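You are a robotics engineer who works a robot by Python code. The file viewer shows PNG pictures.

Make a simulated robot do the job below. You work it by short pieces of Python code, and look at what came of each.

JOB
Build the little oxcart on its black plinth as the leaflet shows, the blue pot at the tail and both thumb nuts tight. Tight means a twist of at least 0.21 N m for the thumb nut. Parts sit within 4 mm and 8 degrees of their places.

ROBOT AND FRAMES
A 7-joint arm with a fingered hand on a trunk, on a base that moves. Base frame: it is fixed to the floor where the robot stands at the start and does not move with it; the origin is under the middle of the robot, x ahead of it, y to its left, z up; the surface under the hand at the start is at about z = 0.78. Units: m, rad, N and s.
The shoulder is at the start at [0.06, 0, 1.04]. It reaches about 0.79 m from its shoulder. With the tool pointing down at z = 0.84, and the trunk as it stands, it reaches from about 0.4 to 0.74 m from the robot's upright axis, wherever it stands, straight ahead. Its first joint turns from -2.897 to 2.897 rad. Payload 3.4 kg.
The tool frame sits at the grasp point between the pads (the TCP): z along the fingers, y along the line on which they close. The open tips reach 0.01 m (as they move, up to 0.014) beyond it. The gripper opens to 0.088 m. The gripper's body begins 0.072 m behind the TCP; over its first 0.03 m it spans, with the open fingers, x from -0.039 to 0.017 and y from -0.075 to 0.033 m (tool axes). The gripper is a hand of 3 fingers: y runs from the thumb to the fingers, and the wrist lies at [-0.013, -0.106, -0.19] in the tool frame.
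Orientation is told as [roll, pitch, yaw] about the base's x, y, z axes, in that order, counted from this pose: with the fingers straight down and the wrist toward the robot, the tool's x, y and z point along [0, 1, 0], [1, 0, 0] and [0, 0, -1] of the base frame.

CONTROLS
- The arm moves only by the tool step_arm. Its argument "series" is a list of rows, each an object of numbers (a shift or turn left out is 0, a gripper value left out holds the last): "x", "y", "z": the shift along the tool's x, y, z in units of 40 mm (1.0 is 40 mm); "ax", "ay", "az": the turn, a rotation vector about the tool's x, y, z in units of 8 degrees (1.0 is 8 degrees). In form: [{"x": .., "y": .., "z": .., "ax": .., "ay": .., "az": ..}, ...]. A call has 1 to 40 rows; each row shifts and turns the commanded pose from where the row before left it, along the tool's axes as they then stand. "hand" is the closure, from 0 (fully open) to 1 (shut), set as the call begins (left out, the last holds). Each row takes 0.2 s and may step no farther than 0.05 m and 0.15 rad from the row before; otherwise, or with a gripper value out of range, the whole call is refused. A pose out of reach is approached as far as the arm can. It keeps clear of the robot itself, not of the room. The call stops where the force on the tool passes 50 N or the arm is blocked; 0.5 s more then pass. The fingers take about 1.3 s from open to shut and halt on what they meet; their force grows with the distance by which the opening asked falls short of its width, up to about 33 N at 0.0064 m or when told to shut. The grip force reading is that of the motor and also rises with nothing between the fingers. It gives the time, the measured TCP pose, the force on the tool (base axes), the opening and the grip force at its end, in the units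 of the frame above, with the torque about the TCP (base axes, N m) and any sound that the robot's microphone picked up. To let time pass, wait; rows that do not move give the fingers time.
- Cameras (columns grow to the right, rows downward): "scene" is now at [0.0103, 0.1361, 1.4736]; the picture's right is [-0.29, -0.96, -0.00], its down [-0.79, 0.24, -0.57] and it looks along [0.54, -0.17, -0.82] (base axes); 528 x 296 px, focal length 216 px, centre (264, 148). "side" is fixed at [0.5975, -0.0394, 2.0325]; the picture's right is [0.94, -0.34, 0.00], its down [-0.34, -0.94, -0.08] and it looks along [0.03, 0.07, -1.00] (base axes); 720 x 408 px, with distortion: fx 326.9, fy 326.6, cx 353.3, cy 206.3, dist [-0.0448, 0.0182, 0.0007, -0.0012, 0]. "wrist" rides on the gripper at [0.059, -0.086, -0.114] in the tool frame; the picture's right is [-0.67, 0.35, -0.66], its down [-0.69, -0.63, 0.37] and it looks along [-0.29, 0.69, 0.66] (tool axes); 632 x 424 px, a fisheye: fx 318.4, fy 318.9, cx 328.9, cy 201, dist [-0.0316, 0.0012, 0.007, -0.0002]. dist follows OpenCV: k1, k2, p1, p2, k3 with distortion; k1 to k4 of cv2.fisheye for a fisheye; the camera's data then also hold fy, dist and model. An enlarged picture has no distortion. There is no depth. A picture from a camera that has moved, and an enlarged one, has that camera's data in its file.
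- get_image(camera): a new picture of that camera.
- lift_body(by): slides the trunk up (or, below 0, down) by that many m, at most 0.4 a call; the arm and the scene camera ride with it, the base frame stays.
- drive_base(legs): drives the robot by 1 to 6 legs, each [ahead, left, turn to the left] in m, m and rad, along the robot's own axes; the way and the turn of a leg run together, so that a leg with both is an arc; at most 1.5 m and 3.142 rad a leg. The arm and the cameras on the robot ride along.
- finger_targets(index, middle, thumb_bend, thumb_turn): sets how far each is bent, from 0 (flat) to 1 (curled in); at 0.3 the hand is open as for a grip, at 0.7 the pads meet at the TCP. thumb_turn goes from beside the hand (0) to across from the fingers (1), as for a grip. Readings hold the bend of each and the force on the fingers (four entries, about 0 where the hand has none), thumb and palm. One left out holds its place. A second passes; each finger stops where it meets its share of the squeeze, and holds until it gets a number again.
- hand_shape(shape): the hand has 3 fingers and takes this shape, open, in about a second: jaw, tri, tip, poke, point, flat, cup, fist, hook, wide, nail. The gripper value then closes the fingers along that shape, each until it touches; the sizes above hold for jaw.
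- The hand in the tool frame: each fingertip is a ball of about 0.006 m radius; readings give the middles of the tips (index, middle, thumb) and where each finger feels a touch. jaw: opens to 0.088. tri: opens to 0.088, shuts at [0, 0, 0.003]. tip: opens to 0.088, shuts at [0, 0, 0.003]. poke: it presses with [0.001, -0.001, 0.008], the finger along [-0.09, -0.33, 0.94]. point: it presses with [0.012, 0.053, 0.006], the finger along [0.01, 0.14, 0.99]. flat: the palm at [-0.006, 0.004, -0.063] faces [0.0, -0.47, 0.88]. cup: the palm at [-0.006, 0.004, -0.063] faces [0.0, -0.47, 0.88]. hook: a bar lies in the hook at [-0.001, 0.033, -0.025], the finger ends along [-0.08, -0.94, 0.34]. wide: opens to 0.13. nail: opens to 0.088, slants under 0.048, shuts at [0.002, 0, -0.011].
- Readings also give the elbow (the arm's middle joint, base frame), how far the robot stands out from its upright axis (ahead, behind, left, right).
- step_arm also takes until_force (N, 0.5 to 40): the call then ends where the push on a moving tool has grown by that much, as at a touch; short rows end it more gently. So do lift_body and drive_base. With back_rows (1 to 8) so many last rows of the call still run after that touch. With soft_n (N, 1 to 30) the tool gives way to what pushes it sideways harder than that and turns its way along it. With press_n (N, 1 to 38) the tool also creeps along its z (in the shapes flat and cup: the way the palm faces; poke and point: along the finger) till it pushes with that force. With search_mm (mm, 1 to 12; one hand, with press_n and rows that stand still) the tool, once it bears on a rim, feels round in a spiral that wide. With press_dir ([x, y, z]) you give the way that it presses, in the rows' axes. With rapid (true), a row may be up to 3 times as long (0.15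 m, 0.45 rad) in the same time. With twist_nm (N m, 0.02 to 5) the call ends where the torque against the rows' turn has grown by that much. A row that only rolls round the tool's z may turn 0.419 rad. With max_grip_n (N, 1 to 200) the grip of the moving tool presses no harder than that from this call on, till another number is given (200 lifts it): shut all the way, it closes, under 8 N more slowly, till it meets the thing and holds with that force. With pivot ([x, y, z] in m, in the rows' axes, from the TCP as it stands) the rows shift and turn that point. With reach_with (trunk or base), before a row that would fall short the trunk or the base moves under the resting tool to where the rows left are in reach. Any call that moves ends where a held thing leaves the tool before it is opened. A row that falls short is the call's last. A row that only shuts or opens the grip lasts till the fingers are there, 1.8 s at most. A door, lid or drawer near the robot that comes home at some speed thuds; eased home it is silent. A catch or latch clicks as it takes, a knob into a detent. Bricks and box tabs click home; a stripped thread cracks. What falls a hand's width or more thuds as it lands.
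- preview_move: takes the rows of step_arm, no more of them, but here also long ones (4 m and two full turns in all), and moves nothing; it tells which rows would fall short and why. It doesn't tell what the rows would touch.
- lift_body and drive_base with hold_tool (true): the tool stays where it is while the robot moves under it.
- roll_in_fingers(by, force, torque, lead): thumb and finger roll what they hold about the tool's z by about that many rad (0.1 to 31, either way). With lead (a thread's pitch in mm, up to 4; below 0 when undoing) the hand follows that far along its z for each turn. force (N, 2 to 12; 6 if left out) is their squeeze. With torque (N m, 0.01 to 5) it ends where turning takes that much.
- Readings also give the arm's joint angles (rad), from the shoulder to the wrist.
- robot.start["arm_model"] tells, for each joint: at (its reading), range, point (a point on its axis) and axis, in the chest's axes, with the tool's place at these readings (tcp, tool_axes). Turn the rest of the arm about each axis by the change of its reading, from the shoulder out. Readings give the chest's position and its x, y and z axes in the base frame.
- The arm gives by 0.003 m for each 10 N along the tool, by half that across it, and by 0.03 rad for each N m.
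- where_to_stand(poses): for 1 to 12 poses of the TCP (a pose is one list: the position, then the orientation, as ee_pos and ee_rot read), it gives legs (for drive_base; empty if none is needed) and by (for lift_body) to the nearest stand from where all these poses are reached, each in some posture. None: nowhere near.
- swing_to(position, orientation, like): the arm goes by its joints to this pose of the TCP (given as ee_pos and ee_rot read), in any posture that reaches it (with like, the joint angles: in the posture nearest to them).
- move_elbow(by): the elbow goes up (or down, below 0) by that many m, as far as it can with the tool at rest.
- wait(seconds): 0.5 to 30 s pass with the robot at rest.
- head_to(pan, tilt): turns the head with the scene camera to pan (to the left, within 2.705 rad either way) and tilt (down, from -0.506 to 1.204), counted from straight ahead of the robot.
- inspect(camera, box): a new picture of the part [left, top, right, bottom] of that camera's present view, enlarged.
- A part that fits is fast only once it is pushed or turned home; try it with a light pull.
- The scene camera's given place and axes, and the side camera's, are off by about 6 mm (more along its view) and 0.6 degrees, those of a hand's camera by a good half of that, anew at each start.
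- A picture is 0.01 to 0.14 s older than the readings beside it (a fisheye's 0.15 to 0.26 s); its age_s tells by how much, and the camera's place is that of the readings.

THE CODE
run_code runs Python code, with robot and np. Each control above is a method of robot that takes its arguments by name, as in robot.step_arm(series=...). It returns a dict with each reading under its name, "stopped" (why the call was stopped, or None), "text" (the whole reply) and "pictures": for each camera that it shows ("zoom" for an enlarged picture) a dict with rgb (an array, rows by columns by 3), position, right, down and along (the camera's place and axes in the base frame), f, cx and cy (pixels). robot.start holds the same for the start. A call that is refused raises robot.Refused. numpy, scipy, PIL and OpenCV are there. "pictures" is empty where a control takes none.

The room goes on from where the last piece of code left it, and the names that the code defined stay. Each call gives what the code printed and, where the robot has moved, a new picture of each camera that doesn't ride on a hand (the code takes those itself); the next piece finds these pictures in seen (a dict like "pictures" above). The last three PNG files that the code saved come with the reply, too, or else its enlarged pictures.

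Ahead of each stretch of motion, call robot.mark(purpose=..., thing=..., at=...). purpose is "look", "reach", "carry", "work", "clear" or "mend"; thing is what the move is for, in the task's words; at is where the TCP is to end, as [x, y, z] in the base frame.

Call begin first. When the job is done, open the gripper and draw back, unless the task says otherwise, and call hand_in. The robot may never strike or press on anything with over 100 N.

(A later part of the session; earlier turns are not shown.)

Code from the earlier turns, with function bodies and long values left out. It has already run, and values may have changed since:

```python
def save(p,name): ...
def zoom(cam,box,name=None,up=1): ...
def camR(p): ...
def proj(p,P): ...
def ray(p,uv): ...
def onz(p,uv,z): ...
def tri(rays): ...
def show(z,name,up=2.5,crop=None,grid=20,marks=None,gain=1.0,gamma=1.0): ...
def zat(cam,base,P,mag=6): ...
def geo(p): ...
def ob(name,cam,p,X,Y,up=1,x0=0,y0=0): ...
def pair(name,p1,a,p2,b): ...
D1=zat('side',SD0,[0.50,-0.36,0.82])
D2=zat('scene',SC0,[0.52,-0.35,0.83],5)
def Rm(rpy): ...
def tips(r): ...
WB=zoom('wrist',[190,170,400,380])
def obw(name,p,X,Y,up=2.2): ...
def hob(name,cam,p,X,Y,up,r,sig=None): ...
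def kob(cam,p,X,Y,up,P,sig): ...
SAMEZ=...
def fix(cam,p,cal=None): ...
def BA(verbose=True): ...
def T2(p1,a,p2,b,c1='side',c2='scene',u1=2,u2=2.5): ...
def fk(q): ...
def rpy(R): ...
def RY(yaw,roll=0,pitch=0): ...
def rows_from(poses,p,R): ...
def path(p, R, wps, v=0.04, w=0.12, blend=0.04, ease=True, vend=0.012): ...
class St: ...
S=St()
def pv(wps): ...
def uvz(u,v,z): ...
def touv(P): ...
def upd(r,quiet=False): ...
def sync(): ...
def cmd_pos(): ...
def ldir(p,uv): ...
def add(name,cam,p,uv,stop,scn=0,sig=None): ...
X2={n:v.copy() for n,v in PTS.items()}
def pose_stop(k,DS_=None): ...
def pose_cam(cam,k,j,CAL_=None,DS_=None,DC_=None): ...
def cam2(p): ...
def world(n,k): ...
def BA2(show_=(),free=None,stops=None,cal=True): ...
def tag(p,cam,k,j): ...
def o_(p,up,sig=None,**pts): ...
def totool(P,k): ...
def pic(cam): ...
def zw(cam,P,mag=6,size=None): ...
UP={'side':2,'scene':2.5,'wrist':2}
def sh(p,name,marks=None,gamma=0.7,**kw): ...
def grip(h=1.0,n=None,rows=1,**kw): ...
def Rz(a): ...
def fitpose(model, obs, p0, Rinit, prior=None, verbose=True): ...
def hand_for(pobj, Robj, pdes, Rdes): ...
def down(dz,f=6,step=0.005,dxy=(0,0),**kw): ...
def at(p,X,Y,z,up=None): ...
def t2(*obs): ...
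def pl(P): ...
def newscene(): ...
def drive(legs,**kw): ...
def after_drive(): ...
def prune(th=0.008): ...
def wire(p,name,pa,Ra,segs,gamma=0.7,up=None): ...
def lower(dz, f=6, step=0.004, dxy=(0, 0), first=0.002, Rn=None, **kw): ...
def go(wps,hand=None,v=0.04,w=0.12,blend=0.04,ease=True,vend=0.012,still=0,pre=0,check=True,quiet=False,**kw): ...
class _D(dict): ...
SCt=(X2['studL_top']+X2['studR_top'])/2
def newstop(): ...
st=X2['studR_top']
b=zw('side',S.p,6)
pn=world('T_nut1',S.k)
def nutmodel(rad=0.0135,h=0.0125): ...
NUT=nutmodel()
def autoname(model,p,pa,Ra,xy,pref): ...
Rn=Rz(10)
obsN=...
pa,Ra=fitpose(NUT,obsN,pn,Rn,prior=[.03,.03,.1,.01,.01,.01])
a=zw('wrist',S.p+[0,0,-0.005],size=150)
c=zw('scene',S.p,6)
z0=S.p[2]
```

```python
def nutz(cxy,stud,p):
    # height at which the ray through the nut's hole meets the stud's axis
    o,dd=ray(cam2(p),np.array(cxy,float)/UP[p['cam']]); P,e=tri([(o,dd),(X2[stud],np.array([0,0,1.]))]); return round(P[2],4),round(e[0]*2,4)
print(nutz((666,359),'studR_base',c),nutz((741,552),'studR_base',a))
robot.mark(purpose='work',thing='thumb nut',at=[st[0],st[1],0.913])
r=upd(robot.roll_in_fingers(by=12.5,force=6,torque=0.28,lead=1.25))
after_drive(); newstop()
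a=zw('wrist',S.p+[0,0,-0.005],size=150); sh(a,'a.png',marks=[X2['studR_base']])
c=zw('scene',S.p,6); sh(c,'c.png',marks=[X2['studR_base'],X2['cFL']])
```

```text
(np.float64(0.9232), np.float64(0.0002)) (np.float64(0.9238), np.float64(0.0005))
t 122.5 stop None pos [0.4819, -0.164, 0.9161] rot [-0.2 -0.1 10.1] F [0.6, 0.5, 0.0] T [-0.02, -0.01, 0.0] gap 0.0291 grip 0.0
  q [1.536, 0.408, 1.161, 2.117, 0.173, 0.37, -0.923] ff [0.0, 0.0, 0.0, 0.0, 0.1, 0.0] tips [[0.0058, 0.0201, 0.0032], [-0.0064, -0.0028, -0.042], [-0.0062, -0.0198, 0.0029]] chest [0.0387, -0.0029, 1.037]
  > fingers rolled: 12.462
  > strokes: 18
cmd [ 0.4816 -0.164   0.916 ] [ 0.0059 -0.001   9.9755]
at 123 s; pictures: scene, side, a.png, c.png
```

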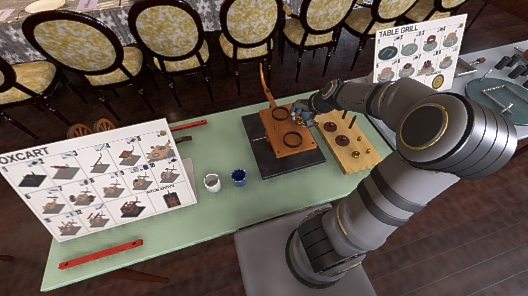

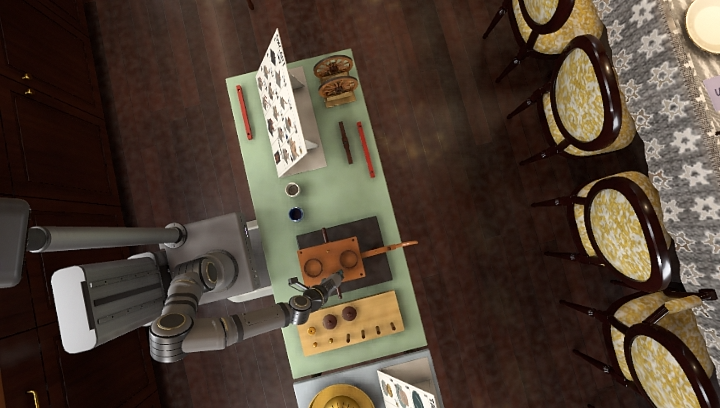

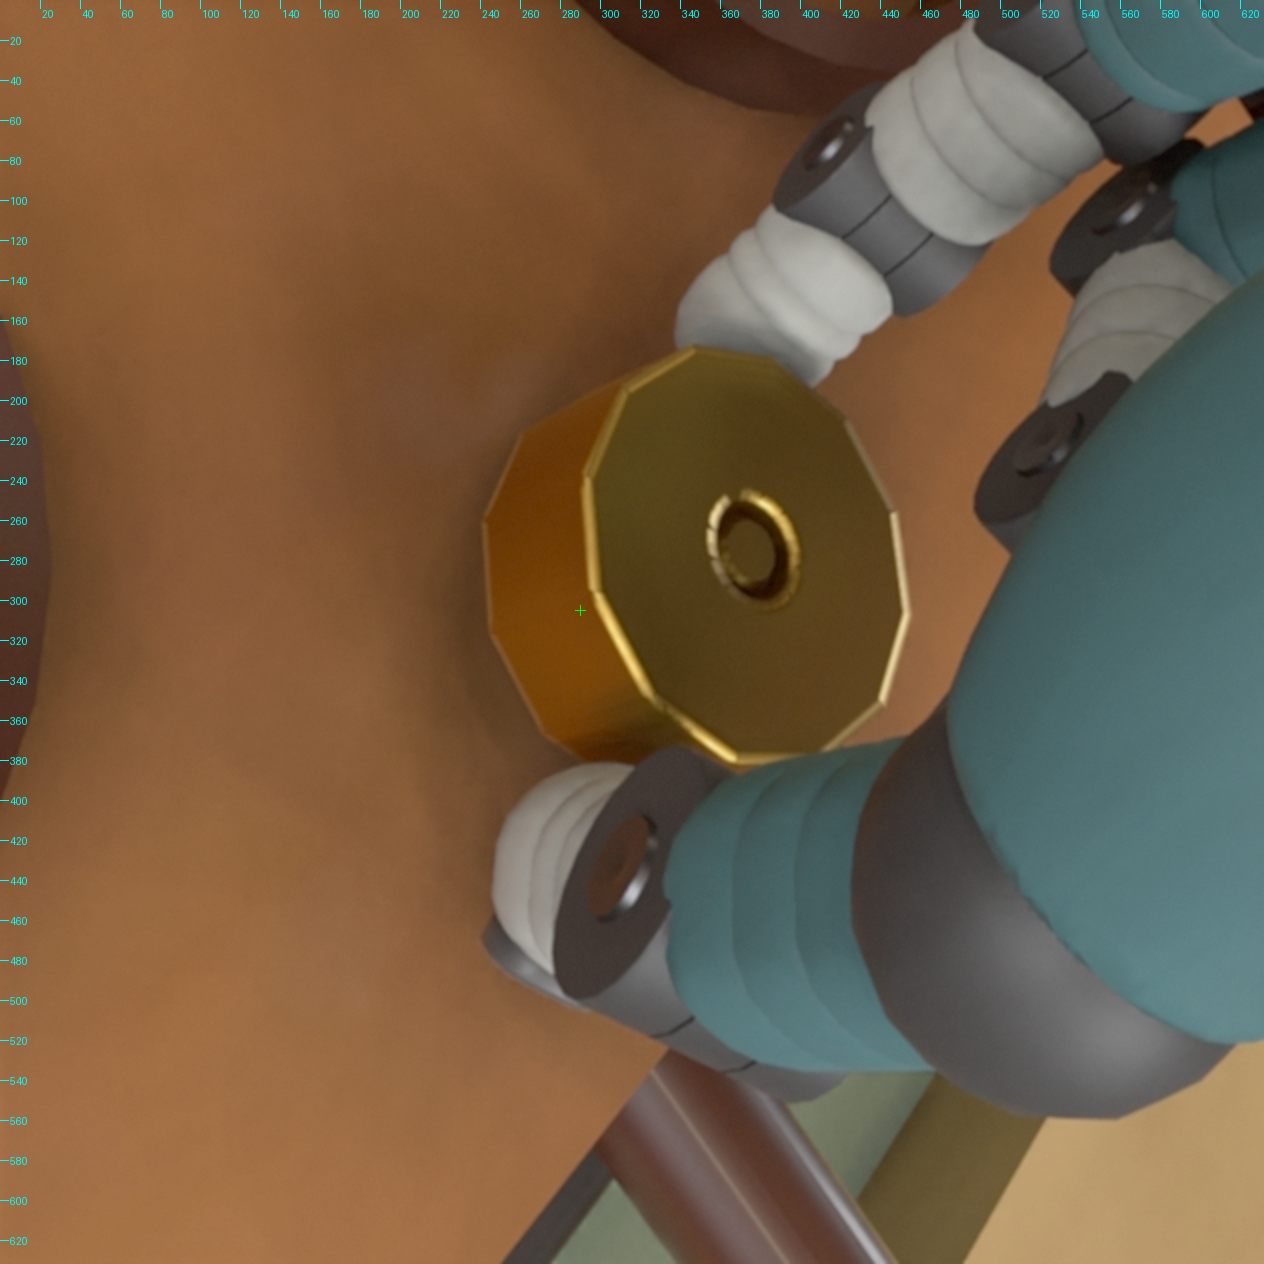

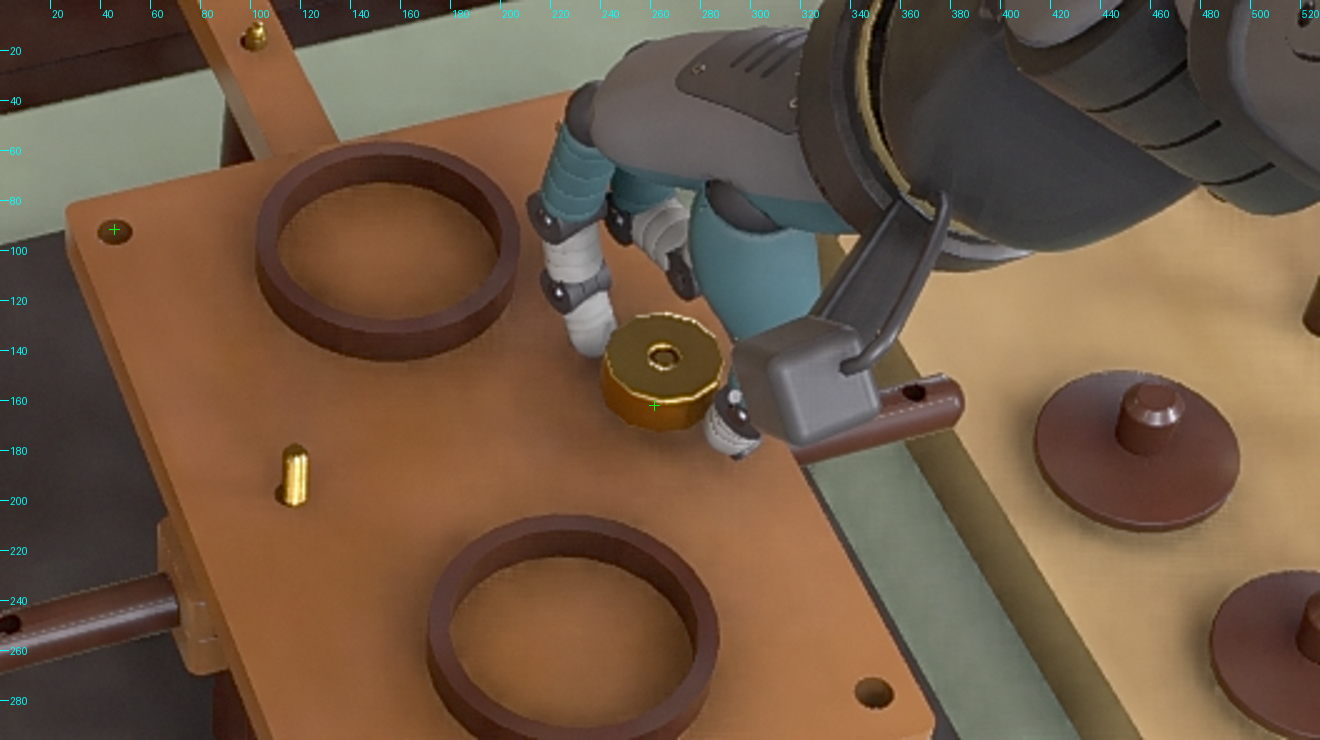

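```python
print(nutz((663,356),'studR_base',c),nutz((754,549),'studR_base',a))
r=upd(robot.roll_in_fingers(by=31,force=6,torque=0.28,lead=1.15))
after_drive(); newstop()
a=zw('wrist',S.p+[0,0,-0.005],size=150); sh(a,'a.png',marks=[X2['studR_base']])
c=zw('scene',S.p,6); sh(c,'c.png',marks=[X2['studR_base'],X2['cFL']])
```

```text
(np.float64(0.9207), np.float64(0.0001)) (np.float64(0.9216), np.float64(0.0002))
t 183.7 stop None pos [0.4823, -0.1631, 0.9121] rot [-0.1 -0.3 42.1] F [-0.3, 0.1, 4.3] T [0.06, -0.03, -0.01] gap 0.0329 grip 0.1
  q [1.368, 0.595, 1.0, 1.871, 0.204, 0.761, -1.47] ff [3.7, 0.0, 0.0, 0.1, 0.1, 0.0] tips [[0.0017, 0.0188, 0.0028], [-0.0072, -0.0017, -0.049], [-0.0036, -0.0219, 0.0011]] chest [0.0385, -0.003, 1.0372]
  > mean force: [0.12, 0.17, 3.45]
  > touch: [[0.0044, 0.0203, 0.0103], -, -]
  > fingers rolled: 11.345
  > strokes: 17
cmd [ 0.482  -0.1623  0.9135] [ 0.001  -0.3709 42.0782]
at 184 s; pictures: scene, side, a.png, c.png
```

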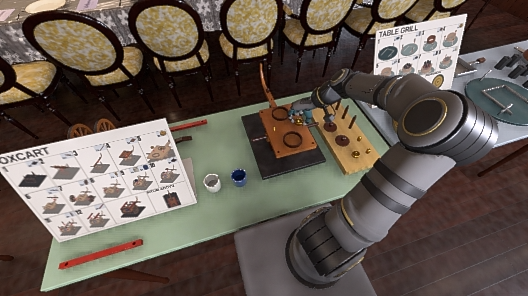

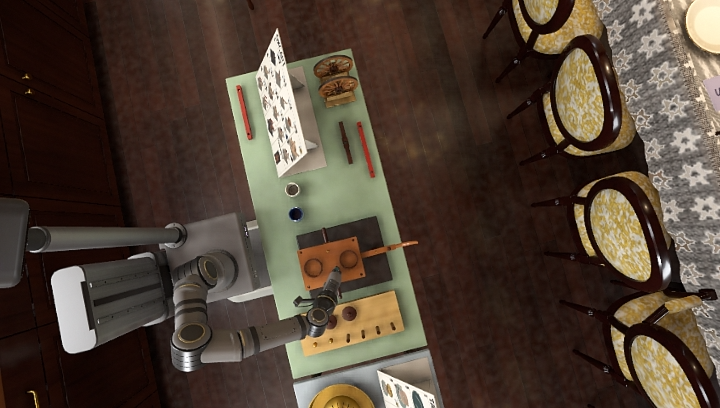

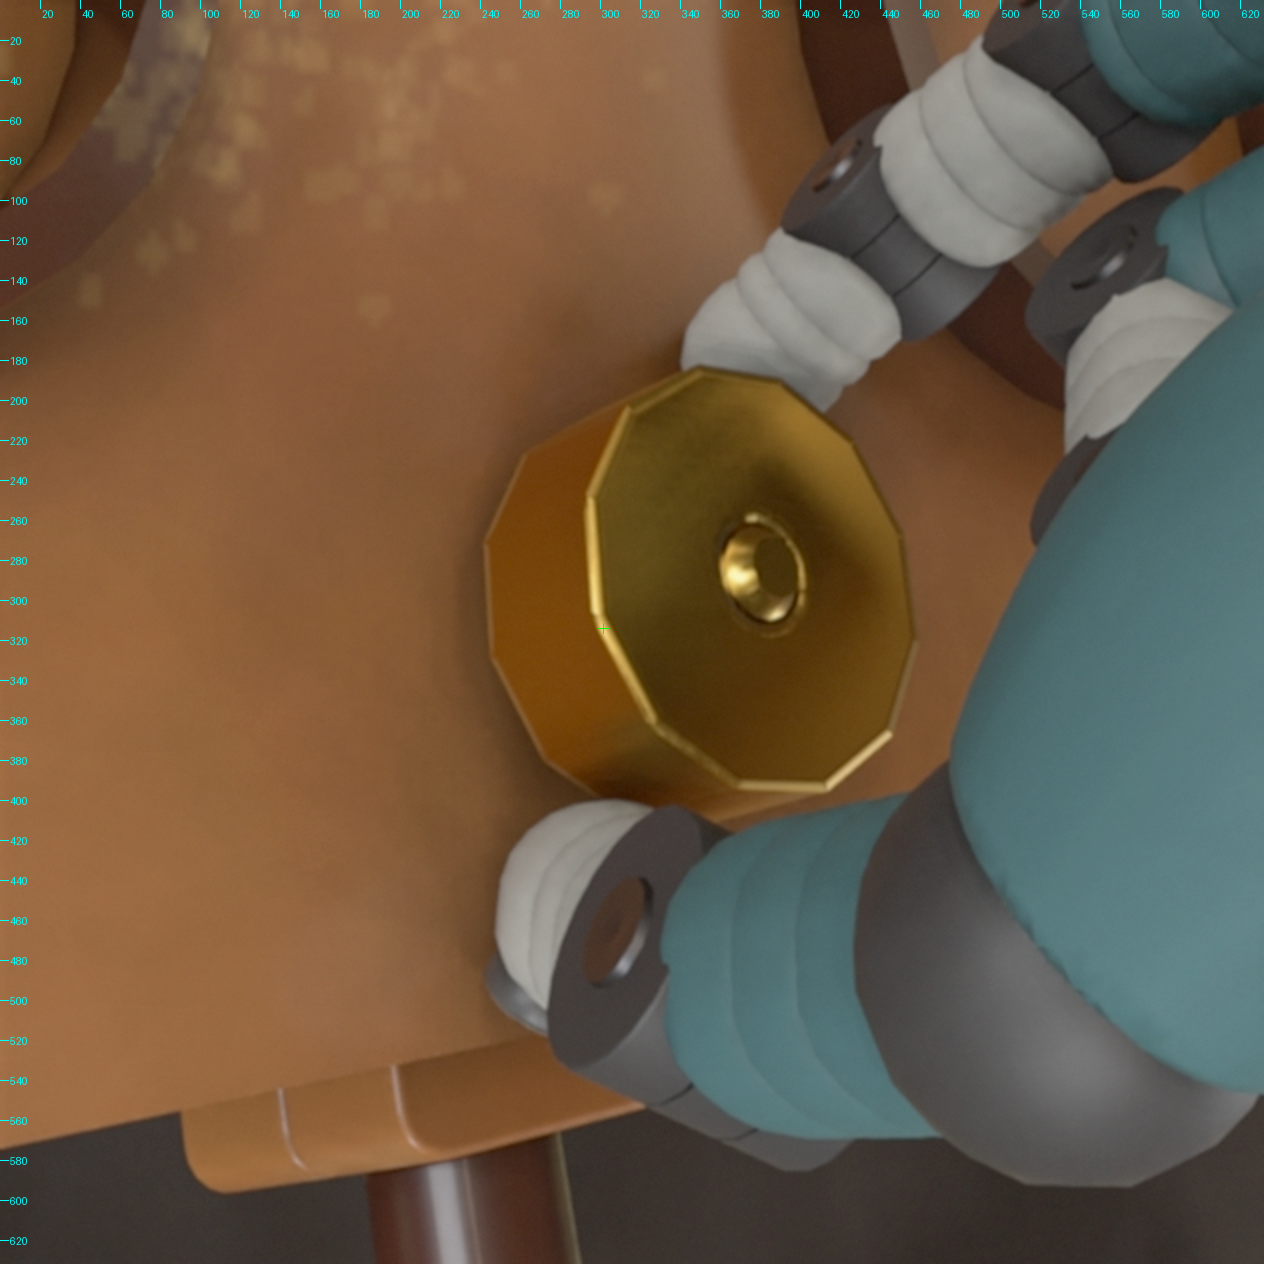

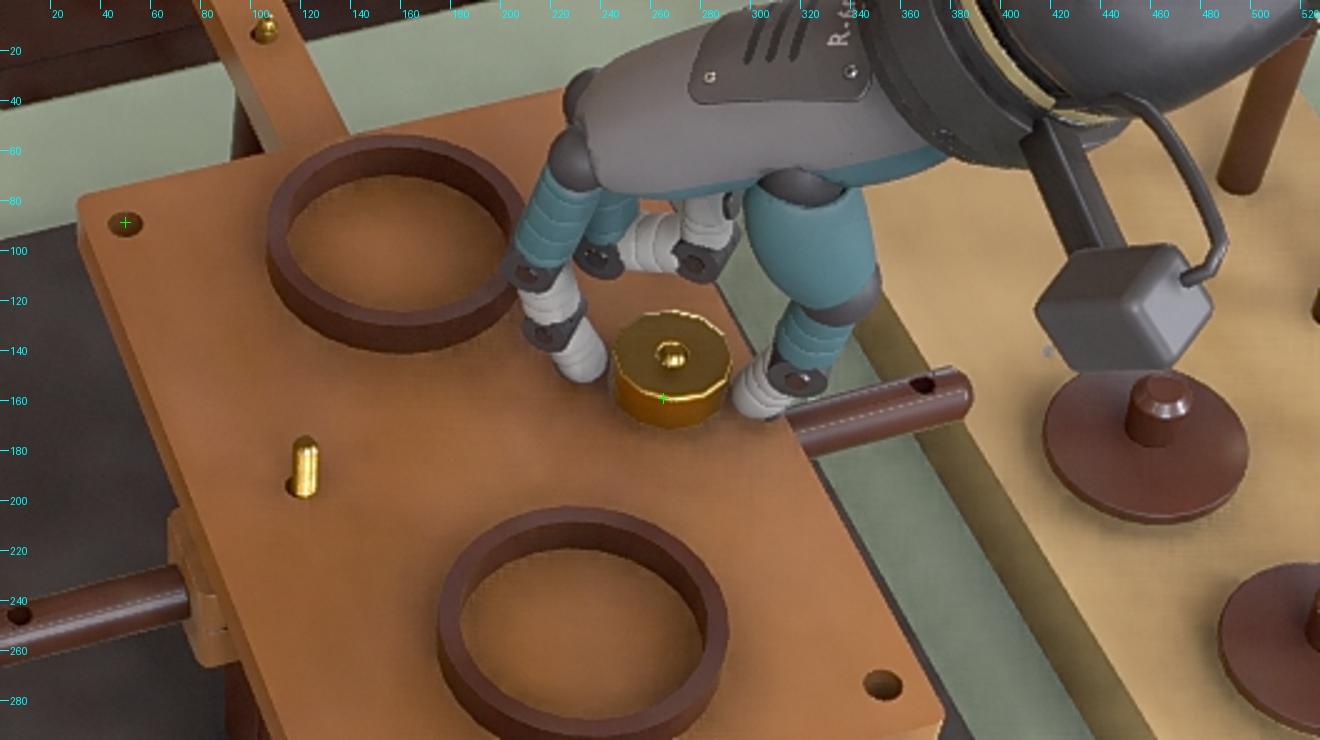

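```python
print(r['text']); print({k:v for k,v in r.items() if k not in ('text','pictures')}.keys())
o_(c,2.5,cFL=(125,223),cNR=(883,684),holeR=(923,384),holeL=(19,614),T_screw1=(710,76),T_screw2=(852,71))
b=zw('side',S.p,6); sh(b,'b.png',marks=[world('T_screw1',S.k),world('T_screw2',S.k)])
prune(); BA2([])
print(nutz((672,355),'studR_base',c),nutz((763,575),'studR_base',a))
NUT2=nutmodel(h=0.013); pn=np.r_[X2['studR_base'][:2],0.918]
for ang in (0,):
    vs=np.array([at(a,*uv,0.918) for uv in [(700,370),(629,412),(593,498),(598,616),(654,720),(738,784),(826,786),(889,735),(912,640)]]); cc=at(a,763,575,0.918)
    print(cc,np.linalg.norm(vs-cc,axis=1),np.degrees(np.arctan2(*(vs-cc)[:,[1,0]].T))%30)
# height of the nut's side from its corner edges
for top,bot in [((629,406),(524,456)),((587,497),(486,542)),((592,618),(491,658)),((652,724),(545,760))]:
    T_=at(a,*top,0.9175); o,dd=ray(cam2(a),np.array(bot)/2); P,e=tri([(o,dd),(T_,np.array([0,0,1.]))]); print(P[2],e[0])
```

```text
time_s: 183.7
ee_pos: [0.4823, -0.1631, 0.9121]
ee_rot: [-0.002, -0.005, 0.735]
contact_force: [-0.3, 0.1, 4.3]
mean force: [0.12, 0.17, 3.45]
torque: [0.06, -0.03, -0.01]
finger_gap: 0.0329
grip_force: 0.1
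shape: tip
bend: [0.59, 1.0, 0.52, 1.0]
finger forces: [3.7, 0.0, 0.0, 0.1, 0.1, 0.0]
fingertips: [[0.0017, 0.0188, 0.0028], [-0.0072, -0.0017, -0.049], [-0.0036, -0.0219, 0.0011]]
touch: [[0.0044, 0.0203, 0.0103], -, -]
joint angles: [1.368, 0.595, 1.0, 1.871, 0.204, 0.761, -1.47]
elbow: [0.1439, -0.1689, 1.2443]
trunk travel left (down, up): [-0.512, 0.078]
robot x, y, heading: [0.0355, -0.0021, -0.097]
stands out: [0.493, 0.272, 0.255, 0.263]
chest position: [0.0385, -0.003, 1.0372]
chest axes: [[0.9952, -0.0977, 0.0007], [0.0977, 0.9952, -0.0001], [-0.0007, 0.0001, 1.0]]
head pan, tilt: [-0.297, 0.967]
fingers rolled: 11.345
strokes: 17
dict_keys(['stopped', 'time_s', 'ee_pos', 'ee_rot', 'contact_force', 'mean force', 'torque', 'finger_gap', 'grip_force', 'shape', 'bend', 'finger forces', 'fingertips', 'touch', 'joint angles', 'elbow', 'trunk travel left (down, up)', 'robot x, y, heading', 'stands out', 'chest position', 'chest axes', 'head pan, tilt', 'fingers rolled', 'strokes'])
cal {'side': array([-2.1, -1.9, -5.4, -0.5, -0.2,  1.6]), 'scene': array([ 3.4, -6.8, 12. , -4.7, -1.6, -8.3]), 'wrist': array([ 2.2,  2.5,  1.5, -0.5, -2.6, -8.2])}
stops {17: array([-3.1, -2.7,  0.1,  0.6, -0.7,  1.2]), 19: array([-0.2,  3.3, -0. , -1.6, -0.4, -0.9]), 22: array([-0.3, -0.4,  0. , -0.1,  0.2, -0.1])}
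(np.float64(0.9186), np.float64(0.0)) (np.float64(0.9195), np.float64(0.0001))
[ 0.483  -0.1642  0.918 ] [0.0139 0.014  0.0141 0.0143 0.014  0.0139 0.0137 0.0138 0.0134] [2.6002 3.0919 1.5037 1.5762 0.6874 0.8268 1.9511 1.5685 2.2369]
0.9060910588892529 3.832708169071789e-05
0.9067033333511244 3.85123196570306e-05
0.906955733627305 5.182090345312655e-05
0.9066214932102299 4.13390184726805e-05
at 184 s; pictures: b.png
```

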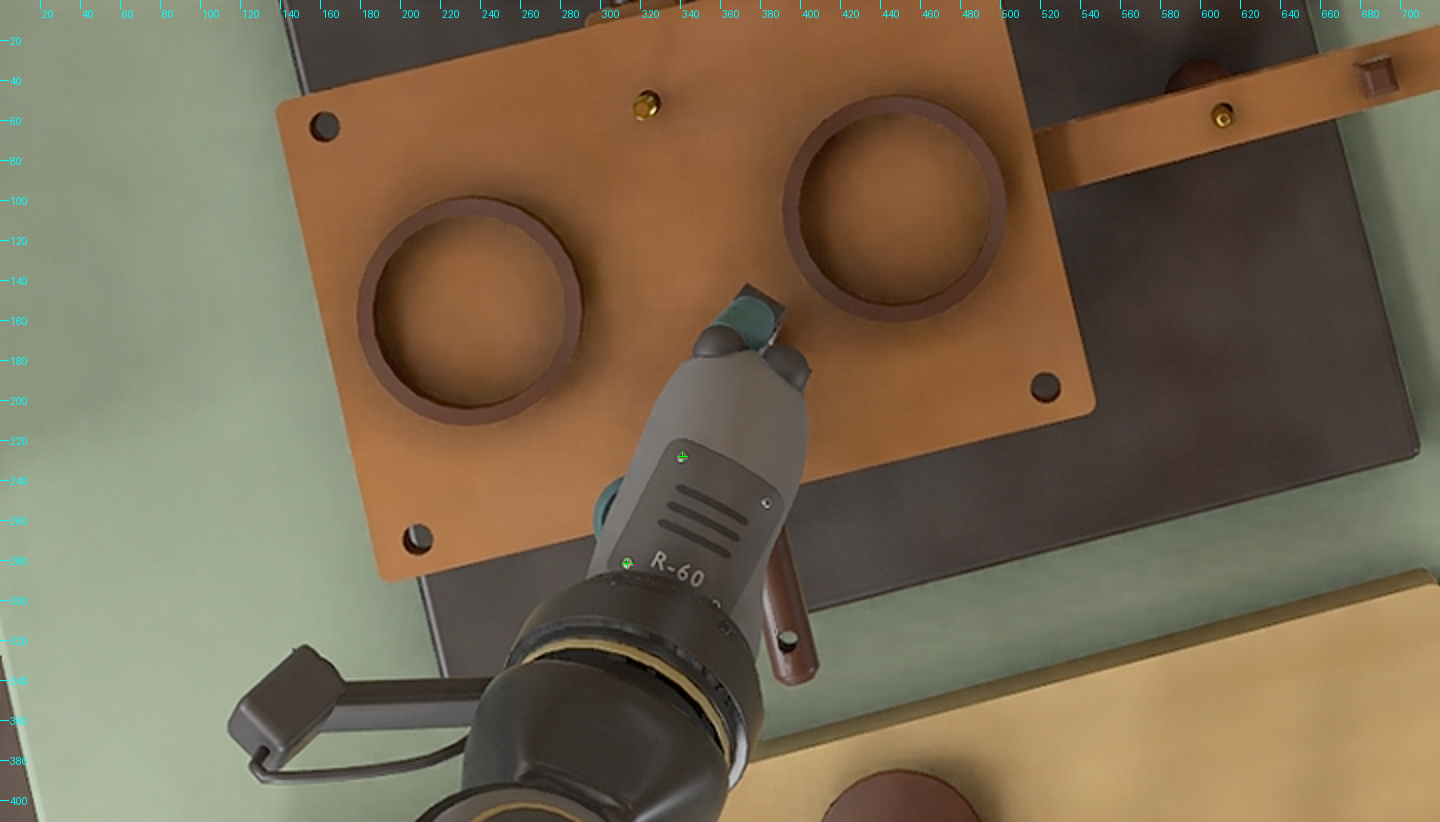

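```python
r=go([(np.array([0.4811,-0.1646,0.9187]),RY(42))],ease=False,v=0.004,still=1)
r=upd(robot.roll_in_fingers(by=31,force=6,torque=0.28,lead=1.0))
after_drive(); newstop()
a=zw('wrist',S.p+[0,0,-0.005],size=150); sh(a,'a.png',marks=[X2['studR_base']])
c=zw('scene',S.p,6); sh(c,'c.png',marks=[X2['studR_base'],X2['cFL']])
```

```text
t 184.8 stop None pos [0.4824, -0.1657, 0.9179] rot [-0.2 -0.3 42.2] F [-0.1, -0.2, -0.5] T [-0.02, 0.03, 0.02] gap 0.032 grip 0.1
  q [1.379, 0.583, 1.005, 1.866, 0.208, 0.777, -1.47] ff [0.0, 0.0, 0.1, 0.1, 0.0, 0.0] tips [[0.0001, 0.0216, 0.0024], [-0.0073, -0.0022, -0.042], [-0.0002, -0.0226, 0.0021]] chest [0.0388, -0.003, 1.0372]
  > joints allow a turn about the tool's z of: [0.873, -2.443]
t 269.4 stop the grip shut on nothing pos [0.4783, -0.1676, 0.927] rot [-0.6 -1.5 83.8] F [1.0, -0.4, 0.5] T [0.06, 0.0, 0.0] gap 0.0049 grip 32.3
  q [1.143, 0.803, 0.918, 1.478, 0.031, 1.337, -1.906] ff [28.7, 0.1, 0.0, 0.1, 29.1, 0.0] tips [[0.0002, 0.0127, 0.0036], [-0.0076, -0.0021, -0.0496], [0.0005, -0.0092, 0.0029]] chest [0.0393, -0.0039, 1.0392]
  > mean force: [0.28, -0.24, 0.68]
  > touch: [[-0.001, 0.0149, 0.0107], -, [0.0006, -0.0116, 0.0097]]
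  > fingers rolled: 6.824
  > strokes: 8
  > stopped: the grip shut on nothing
cmd [ 0.4772 -0.1654  0.9277] [-0.5203 -1.6012 83.9677]
at 269 s; pictures: scene, side, a.png, c.png
```

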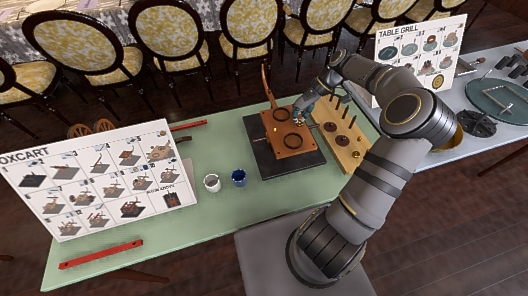

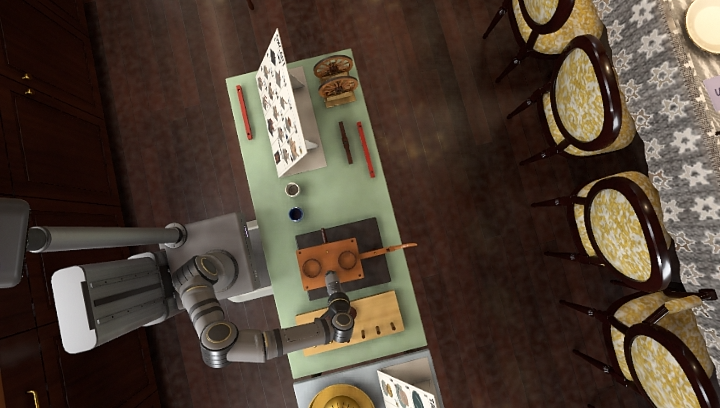

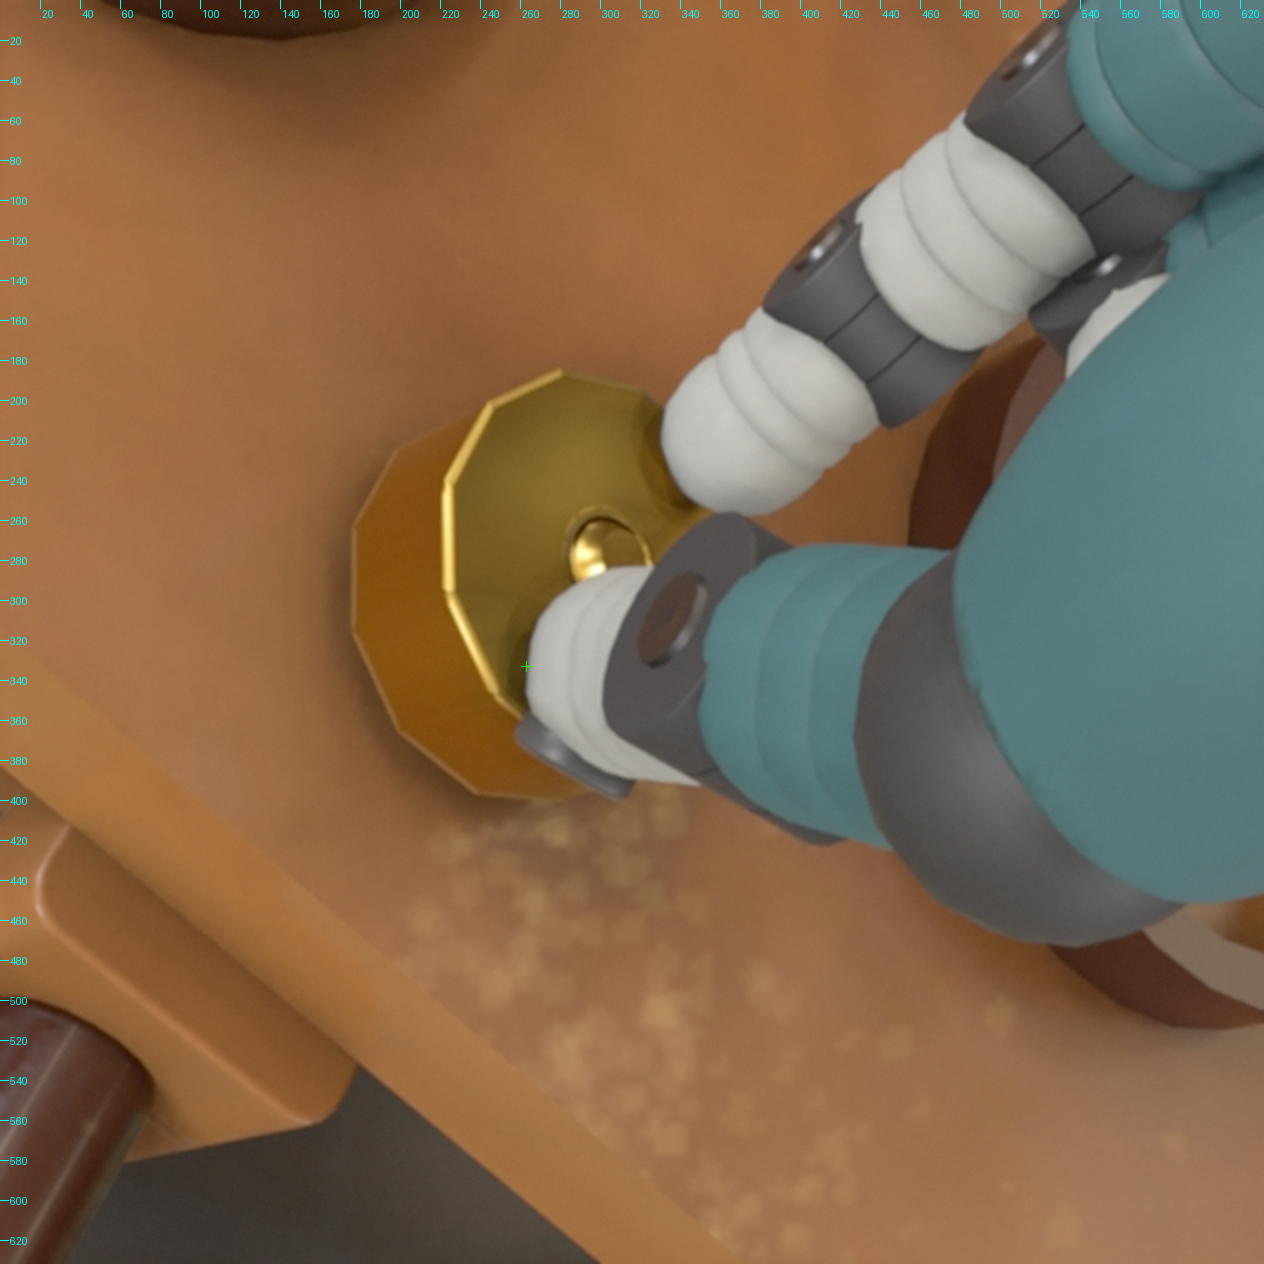

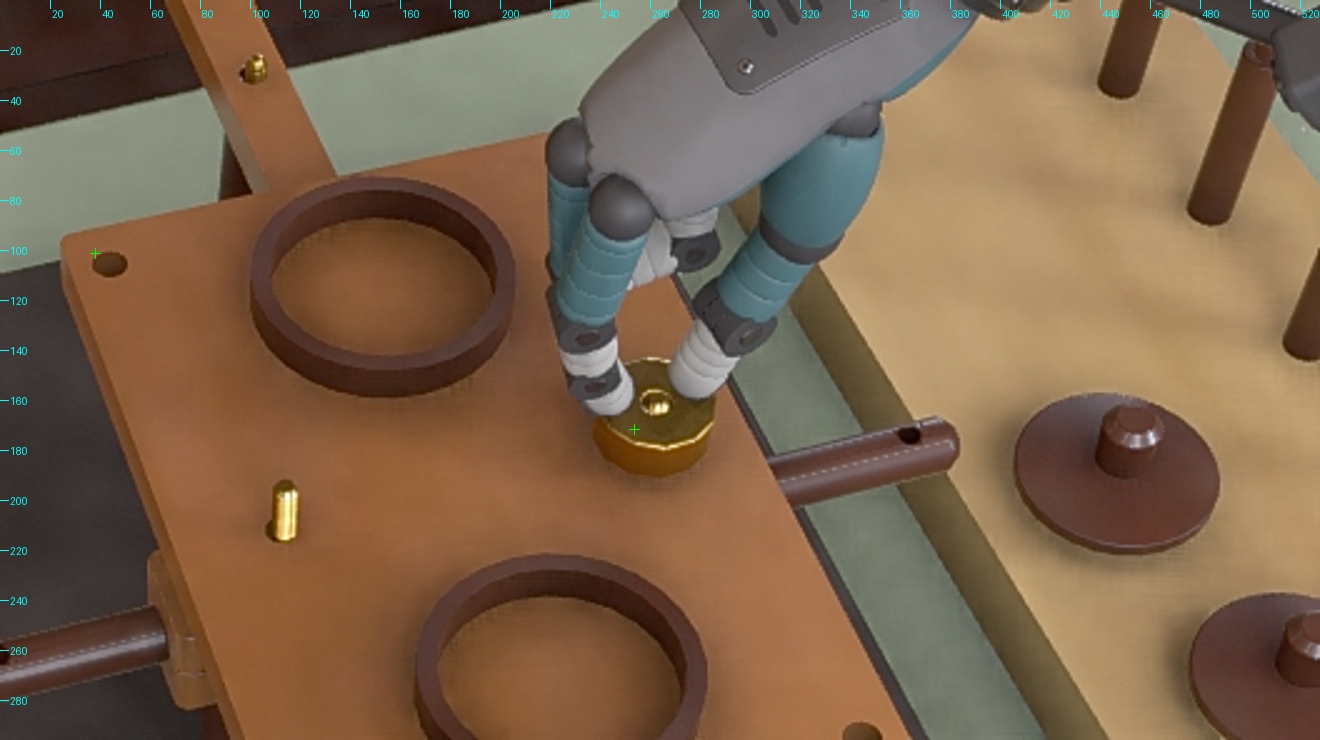

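```python
b=zw('side',SCt+[0.05,0,0],5); sh(b,'b.png',marks=[X2[n] for n in ['cNL','cNR','cFL','cFR','holeL','studL_top','cpeg','pl_FL','pl_FR']]+[world('T_screw1',S.k)])
c2=zw('scene',SCt+[0.02,-0.03,0],4); sh(c2,'c.png',marks=[X2[n] for n in ['cNL','cNR','cFL','cFR','holeL','holeR','studL_top','cpeg','lidF','lidN','blue']])
a2=zw('wrist',S.p,size=420); sh(a2,'a.png')
```

```text
at 269 s; pictures: b.png, c.png, a.png
```

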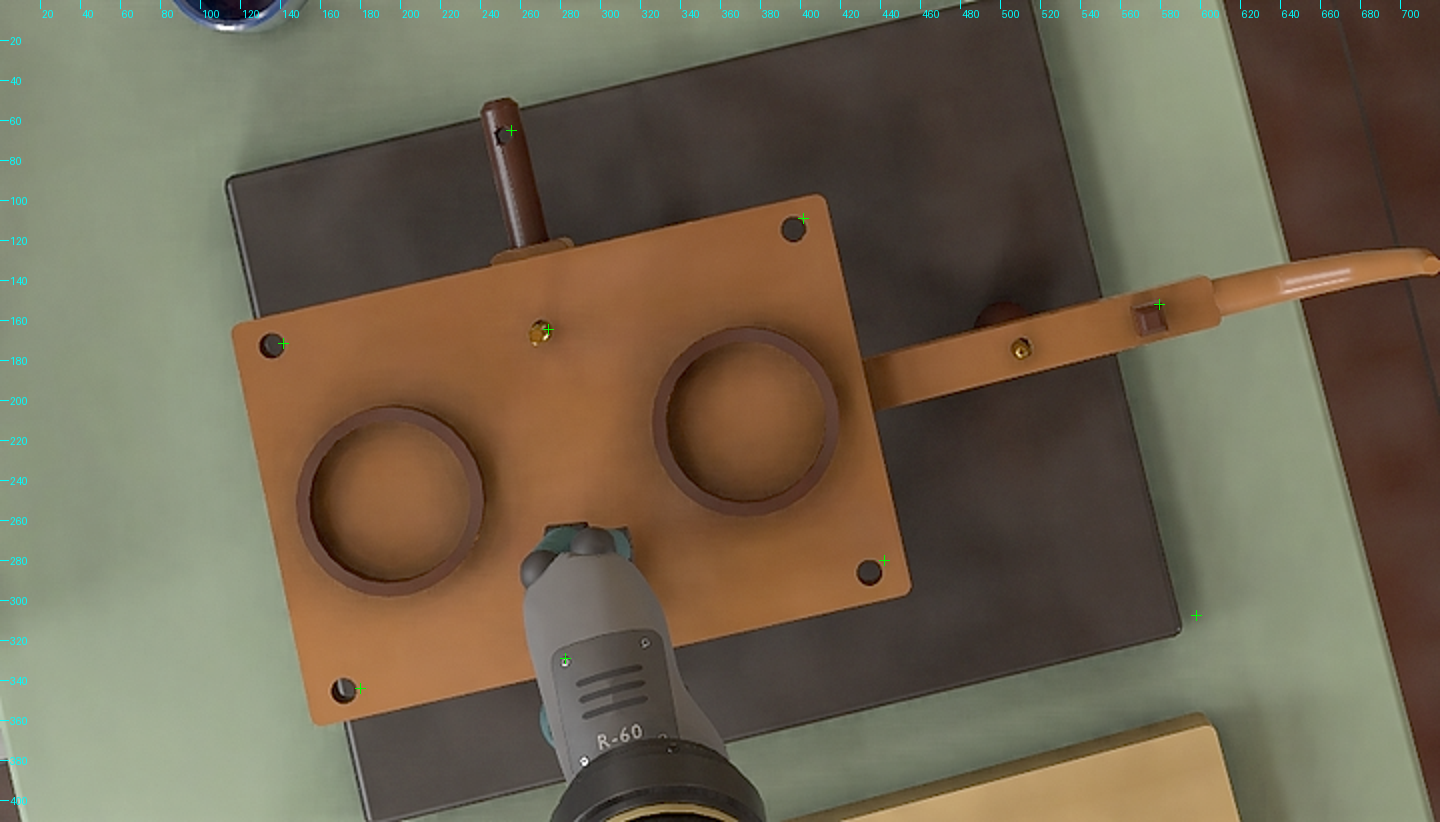

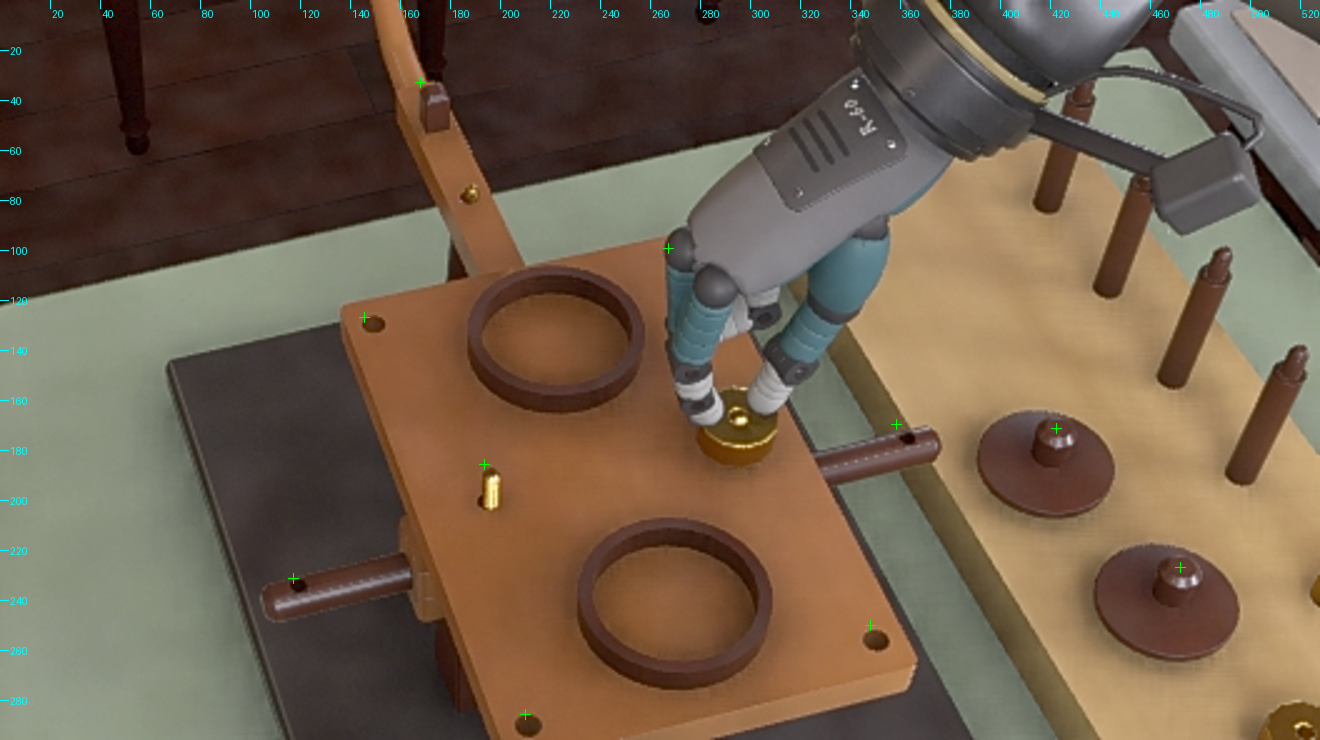

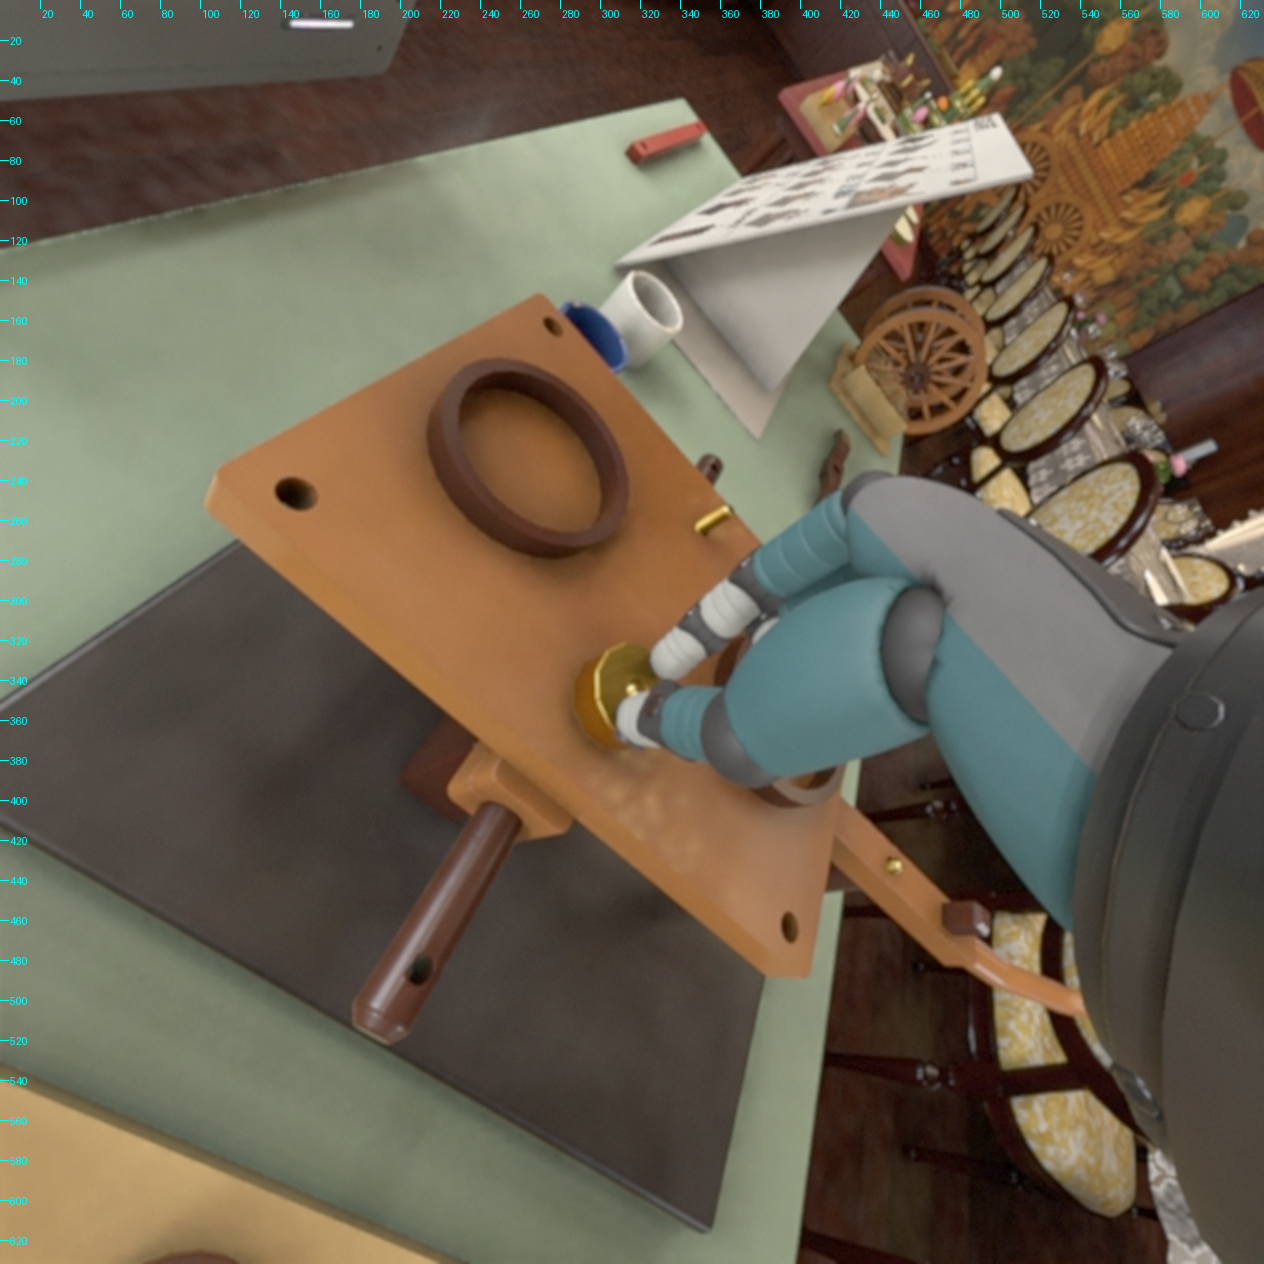

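```python
o_(b,2,dNL=(272,345),dNR=(344,690),dFL=(793.5,229),dFR=(869.5,572),dhL=(503,134),dpeg=(1151,321),dstL=(538,334),T_screw1=(565,662),T_screw2=(584.5,761),T_screw3=(645,643))
o_(c2,2.5,dFL=(372.5,323.5),dNR=(875.5,640),dNL=(527.5,725),dhL=(299,584),dhR=(907,438),dpeg=(434,89),dstL=(491,472),lidF=(1056,427),lidN=(1181,568),nutN=(1303,730),T_screw1=(799,192),T_screw2=(891,145),T_screw3=(767,142))
o_(c,2.5,dFL=(109.5,264),dhR=(909,434),dnut=(655,403),T_screw1=(745,66))
o_(a2,2,0.0003,dNR=(296,493),dNL=(553,326),dFR=(789,927),dhR=(418,969),dpeg=(984,922)); o_(a2,2,0.0008,white=(659,301),leafbase_FR=(759,438))
SAMEZ.append(['dNL','dNR','dFL','dFR'])
prune(); BA2(['dNL','dNR','dFL','dFR','dhL','dhR','dstL','dpeg','T_screw3'])
CC=np.mean([X2[n] for n in ['dNL','dNR','dFL','dFR']],0); e=X2['dFL']+X2['dFR']-X2['dNL']-X2['dNR']; print(CC,np.degrees(np.arctan2(e[1],e[0])))
pn=X2['dstL']+Rz(-6.3)@[0,-0.09,0]
best=None
for ang in range(0,30,3):
    Rn=Rz(ang); M=nutmodel(h=0.012)
    ob_=[(c,'c',655,403)]+autoname(M,a,pn,Rn,[(561,374),(491,404),(448,484),(450,591),(497,692)],'v')+autoname(M,a,pn,Rn,[(397,450),(352,527),(352,631),(398,731),(476,793)],'b')
    pa,Ra=fitpose(M,ob_,pn,Rn,prior=[.02,.02,.3,.01,.01,.01],verbose=False)
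    err=sum(np.linalg.norm(proj(cam2(o[0]),pa+Ra@np.array(M[o[1]]))*UP[o[0]['cam']]-o[2:4]) for o in ob_)
    if best is None or err<best[0]: best=(err,ob_,Rn)
pa,Ra=fitpose(M,best[1],pn,best[2],prior=[.02,.02,.3,.01,.01,.01]); print(best[0],pn)
```

```text
cal {'side': array([-2.7, -1.7, -5.6, -0.9, -1. ,  1.2]), 'scene': array([ 3.3, -6.2, 11.8, -5.2, -1.5, -8.5]), 'wrist': array([ 1.4,  1.4,  1.4, -0.3, -2.7, -8.2])}
stops {19: array([-0.1,  3.8,  0.1, -1.5, -0.4, -0.9]), 22: array([-0.8,  0.3,  0.3,  0.1,  0.3, -0.1]), 23: array([-1.9, -2.4, -1.9, -0.3, -0.6, -0.8])}
dNL [ 0.397  -0.0483  0.9034] [0.1 0.2 0.4] sd [0.4 0.4 0.7]
dNR [ 0.382  -0.1673  0.9035] [0.1 0.1 0.2] sd [0.4 0.4 0.7]
dFL [ 0.5796 -0.0713  0.9035] [0.2 0.3 0.2] sd [0.4 0.4 0.7]
dFR [ 0.5647 -0.1901  0.9037] [0.1 0.2] sd [0.4 0.4 0.7]
dhL [ 0.494  -0.0065  0.8829] [0.3 0.3] sd [0.4 0.4 0.9]
dpeg [ 0.6849 -0.1424  0.9072] [0.4 0.4 0.6] sd [0.5 0.4 0.8]
dstL [ 0.4861 -0.0753  0.9192] [0.2 0.2] sd [0.4 0.4 0.9]
T_screw3 [-0.0208 -0.0008 -0.0949] [0. 0.] sd [0.4 0.4 0.8]
dhR [ 0.4678 -0.235   0.8827] [0.1 0.1 0.1] sd [0.5 0.4 0.9]
[ 0.4808 -0.1192  0.9035] -7.149696676434396
pose [ 0.4756 -0.1642  0.9186] rpy [ 0.1  -1.91 26.09] res mm [0.46, 0.07, 0.18, 0.12, 0.07, 0.2, 0.13, 0.09, 0.13, 0.07, 0.07] sd [0.46 0.47 0.41] [0.14 0.17 0.27]
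19.3254936962483 [ 0.4762 -0.1647  0.9192]
at 269 s; pictures: none, as the robot has not moved
```

```python
print(t2((D1,1148,21),(D2,345,179)))
tag(WB,'wrist',0,0)
for nm,xy in [('stk1',(892,540)),('stk2',(818,418)),('stk4',(683,199))]:
    o,dd=ray(cam2(D2),np.array(xy)/2.5); print(nm,tri([(o,dd),(X2[nm],np.array([0,0,1.]))]))
print(X2['nutN'],X2['nutF'],X2['pinN'])
a3=zw('wrist',pa,size=106); sh(a3,'a.png',gamma=0.6,marks=[np.r_[pa[:2],0.9035]+0.014*np.array([np.cos(t),np.sin(t),0]) for t in np.radians(np.arange(41,401,30))])
c3=zw('scene',pa,6); sh(c3,'c.png',up=8,crop=[214,108,314,188],grid=0,marks=[np.r_[pa[:2],0.9035]+0.014*np.array([np.cos(t),np.sin(t),0]) for t in np.radians(np.arange(41,401,30))])
c4=zw('scene',X2['nutN'],6); sh(c4,'b.png',up=8,crop=[214,108,314,188],grid=0,marks=[np.r_[X2['nutN'][:2],0.81]+0.014*np.array([np.cos(t),np.sin(t),0]) for t in np.radians(np.arange(41,401,30))])
```

```text
(array([ 0.6631, -0.2997,  0.8081]), [np.float64(0.000520162943102579), np.float64(0.0005201629431025799)])
stk1 (array([ 0.4486, -0.3941,  0.8098]), [np.float64(0.00013451298264938733), np.float64(0.00013451298264947098)])
stk2 (array([ 0.5033, -0.3992,  0.8105]), [np.float64(1.1273751062195859e-05), np.float64(1.127375106226461e-05)])
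stk4 (array([ 0.6127, -0.4091,  0.8109]), [np.float64(0.00010349586654541672), np.float64(0.00010349586654556736)])
[ 0.3298 -0.3313  0.8232] [ 0.5702 -0.3623  0.8232] [ 0.3245 -0.3829  0.8281]
at 269 s; pictures: a.png, c.png, b.png
```

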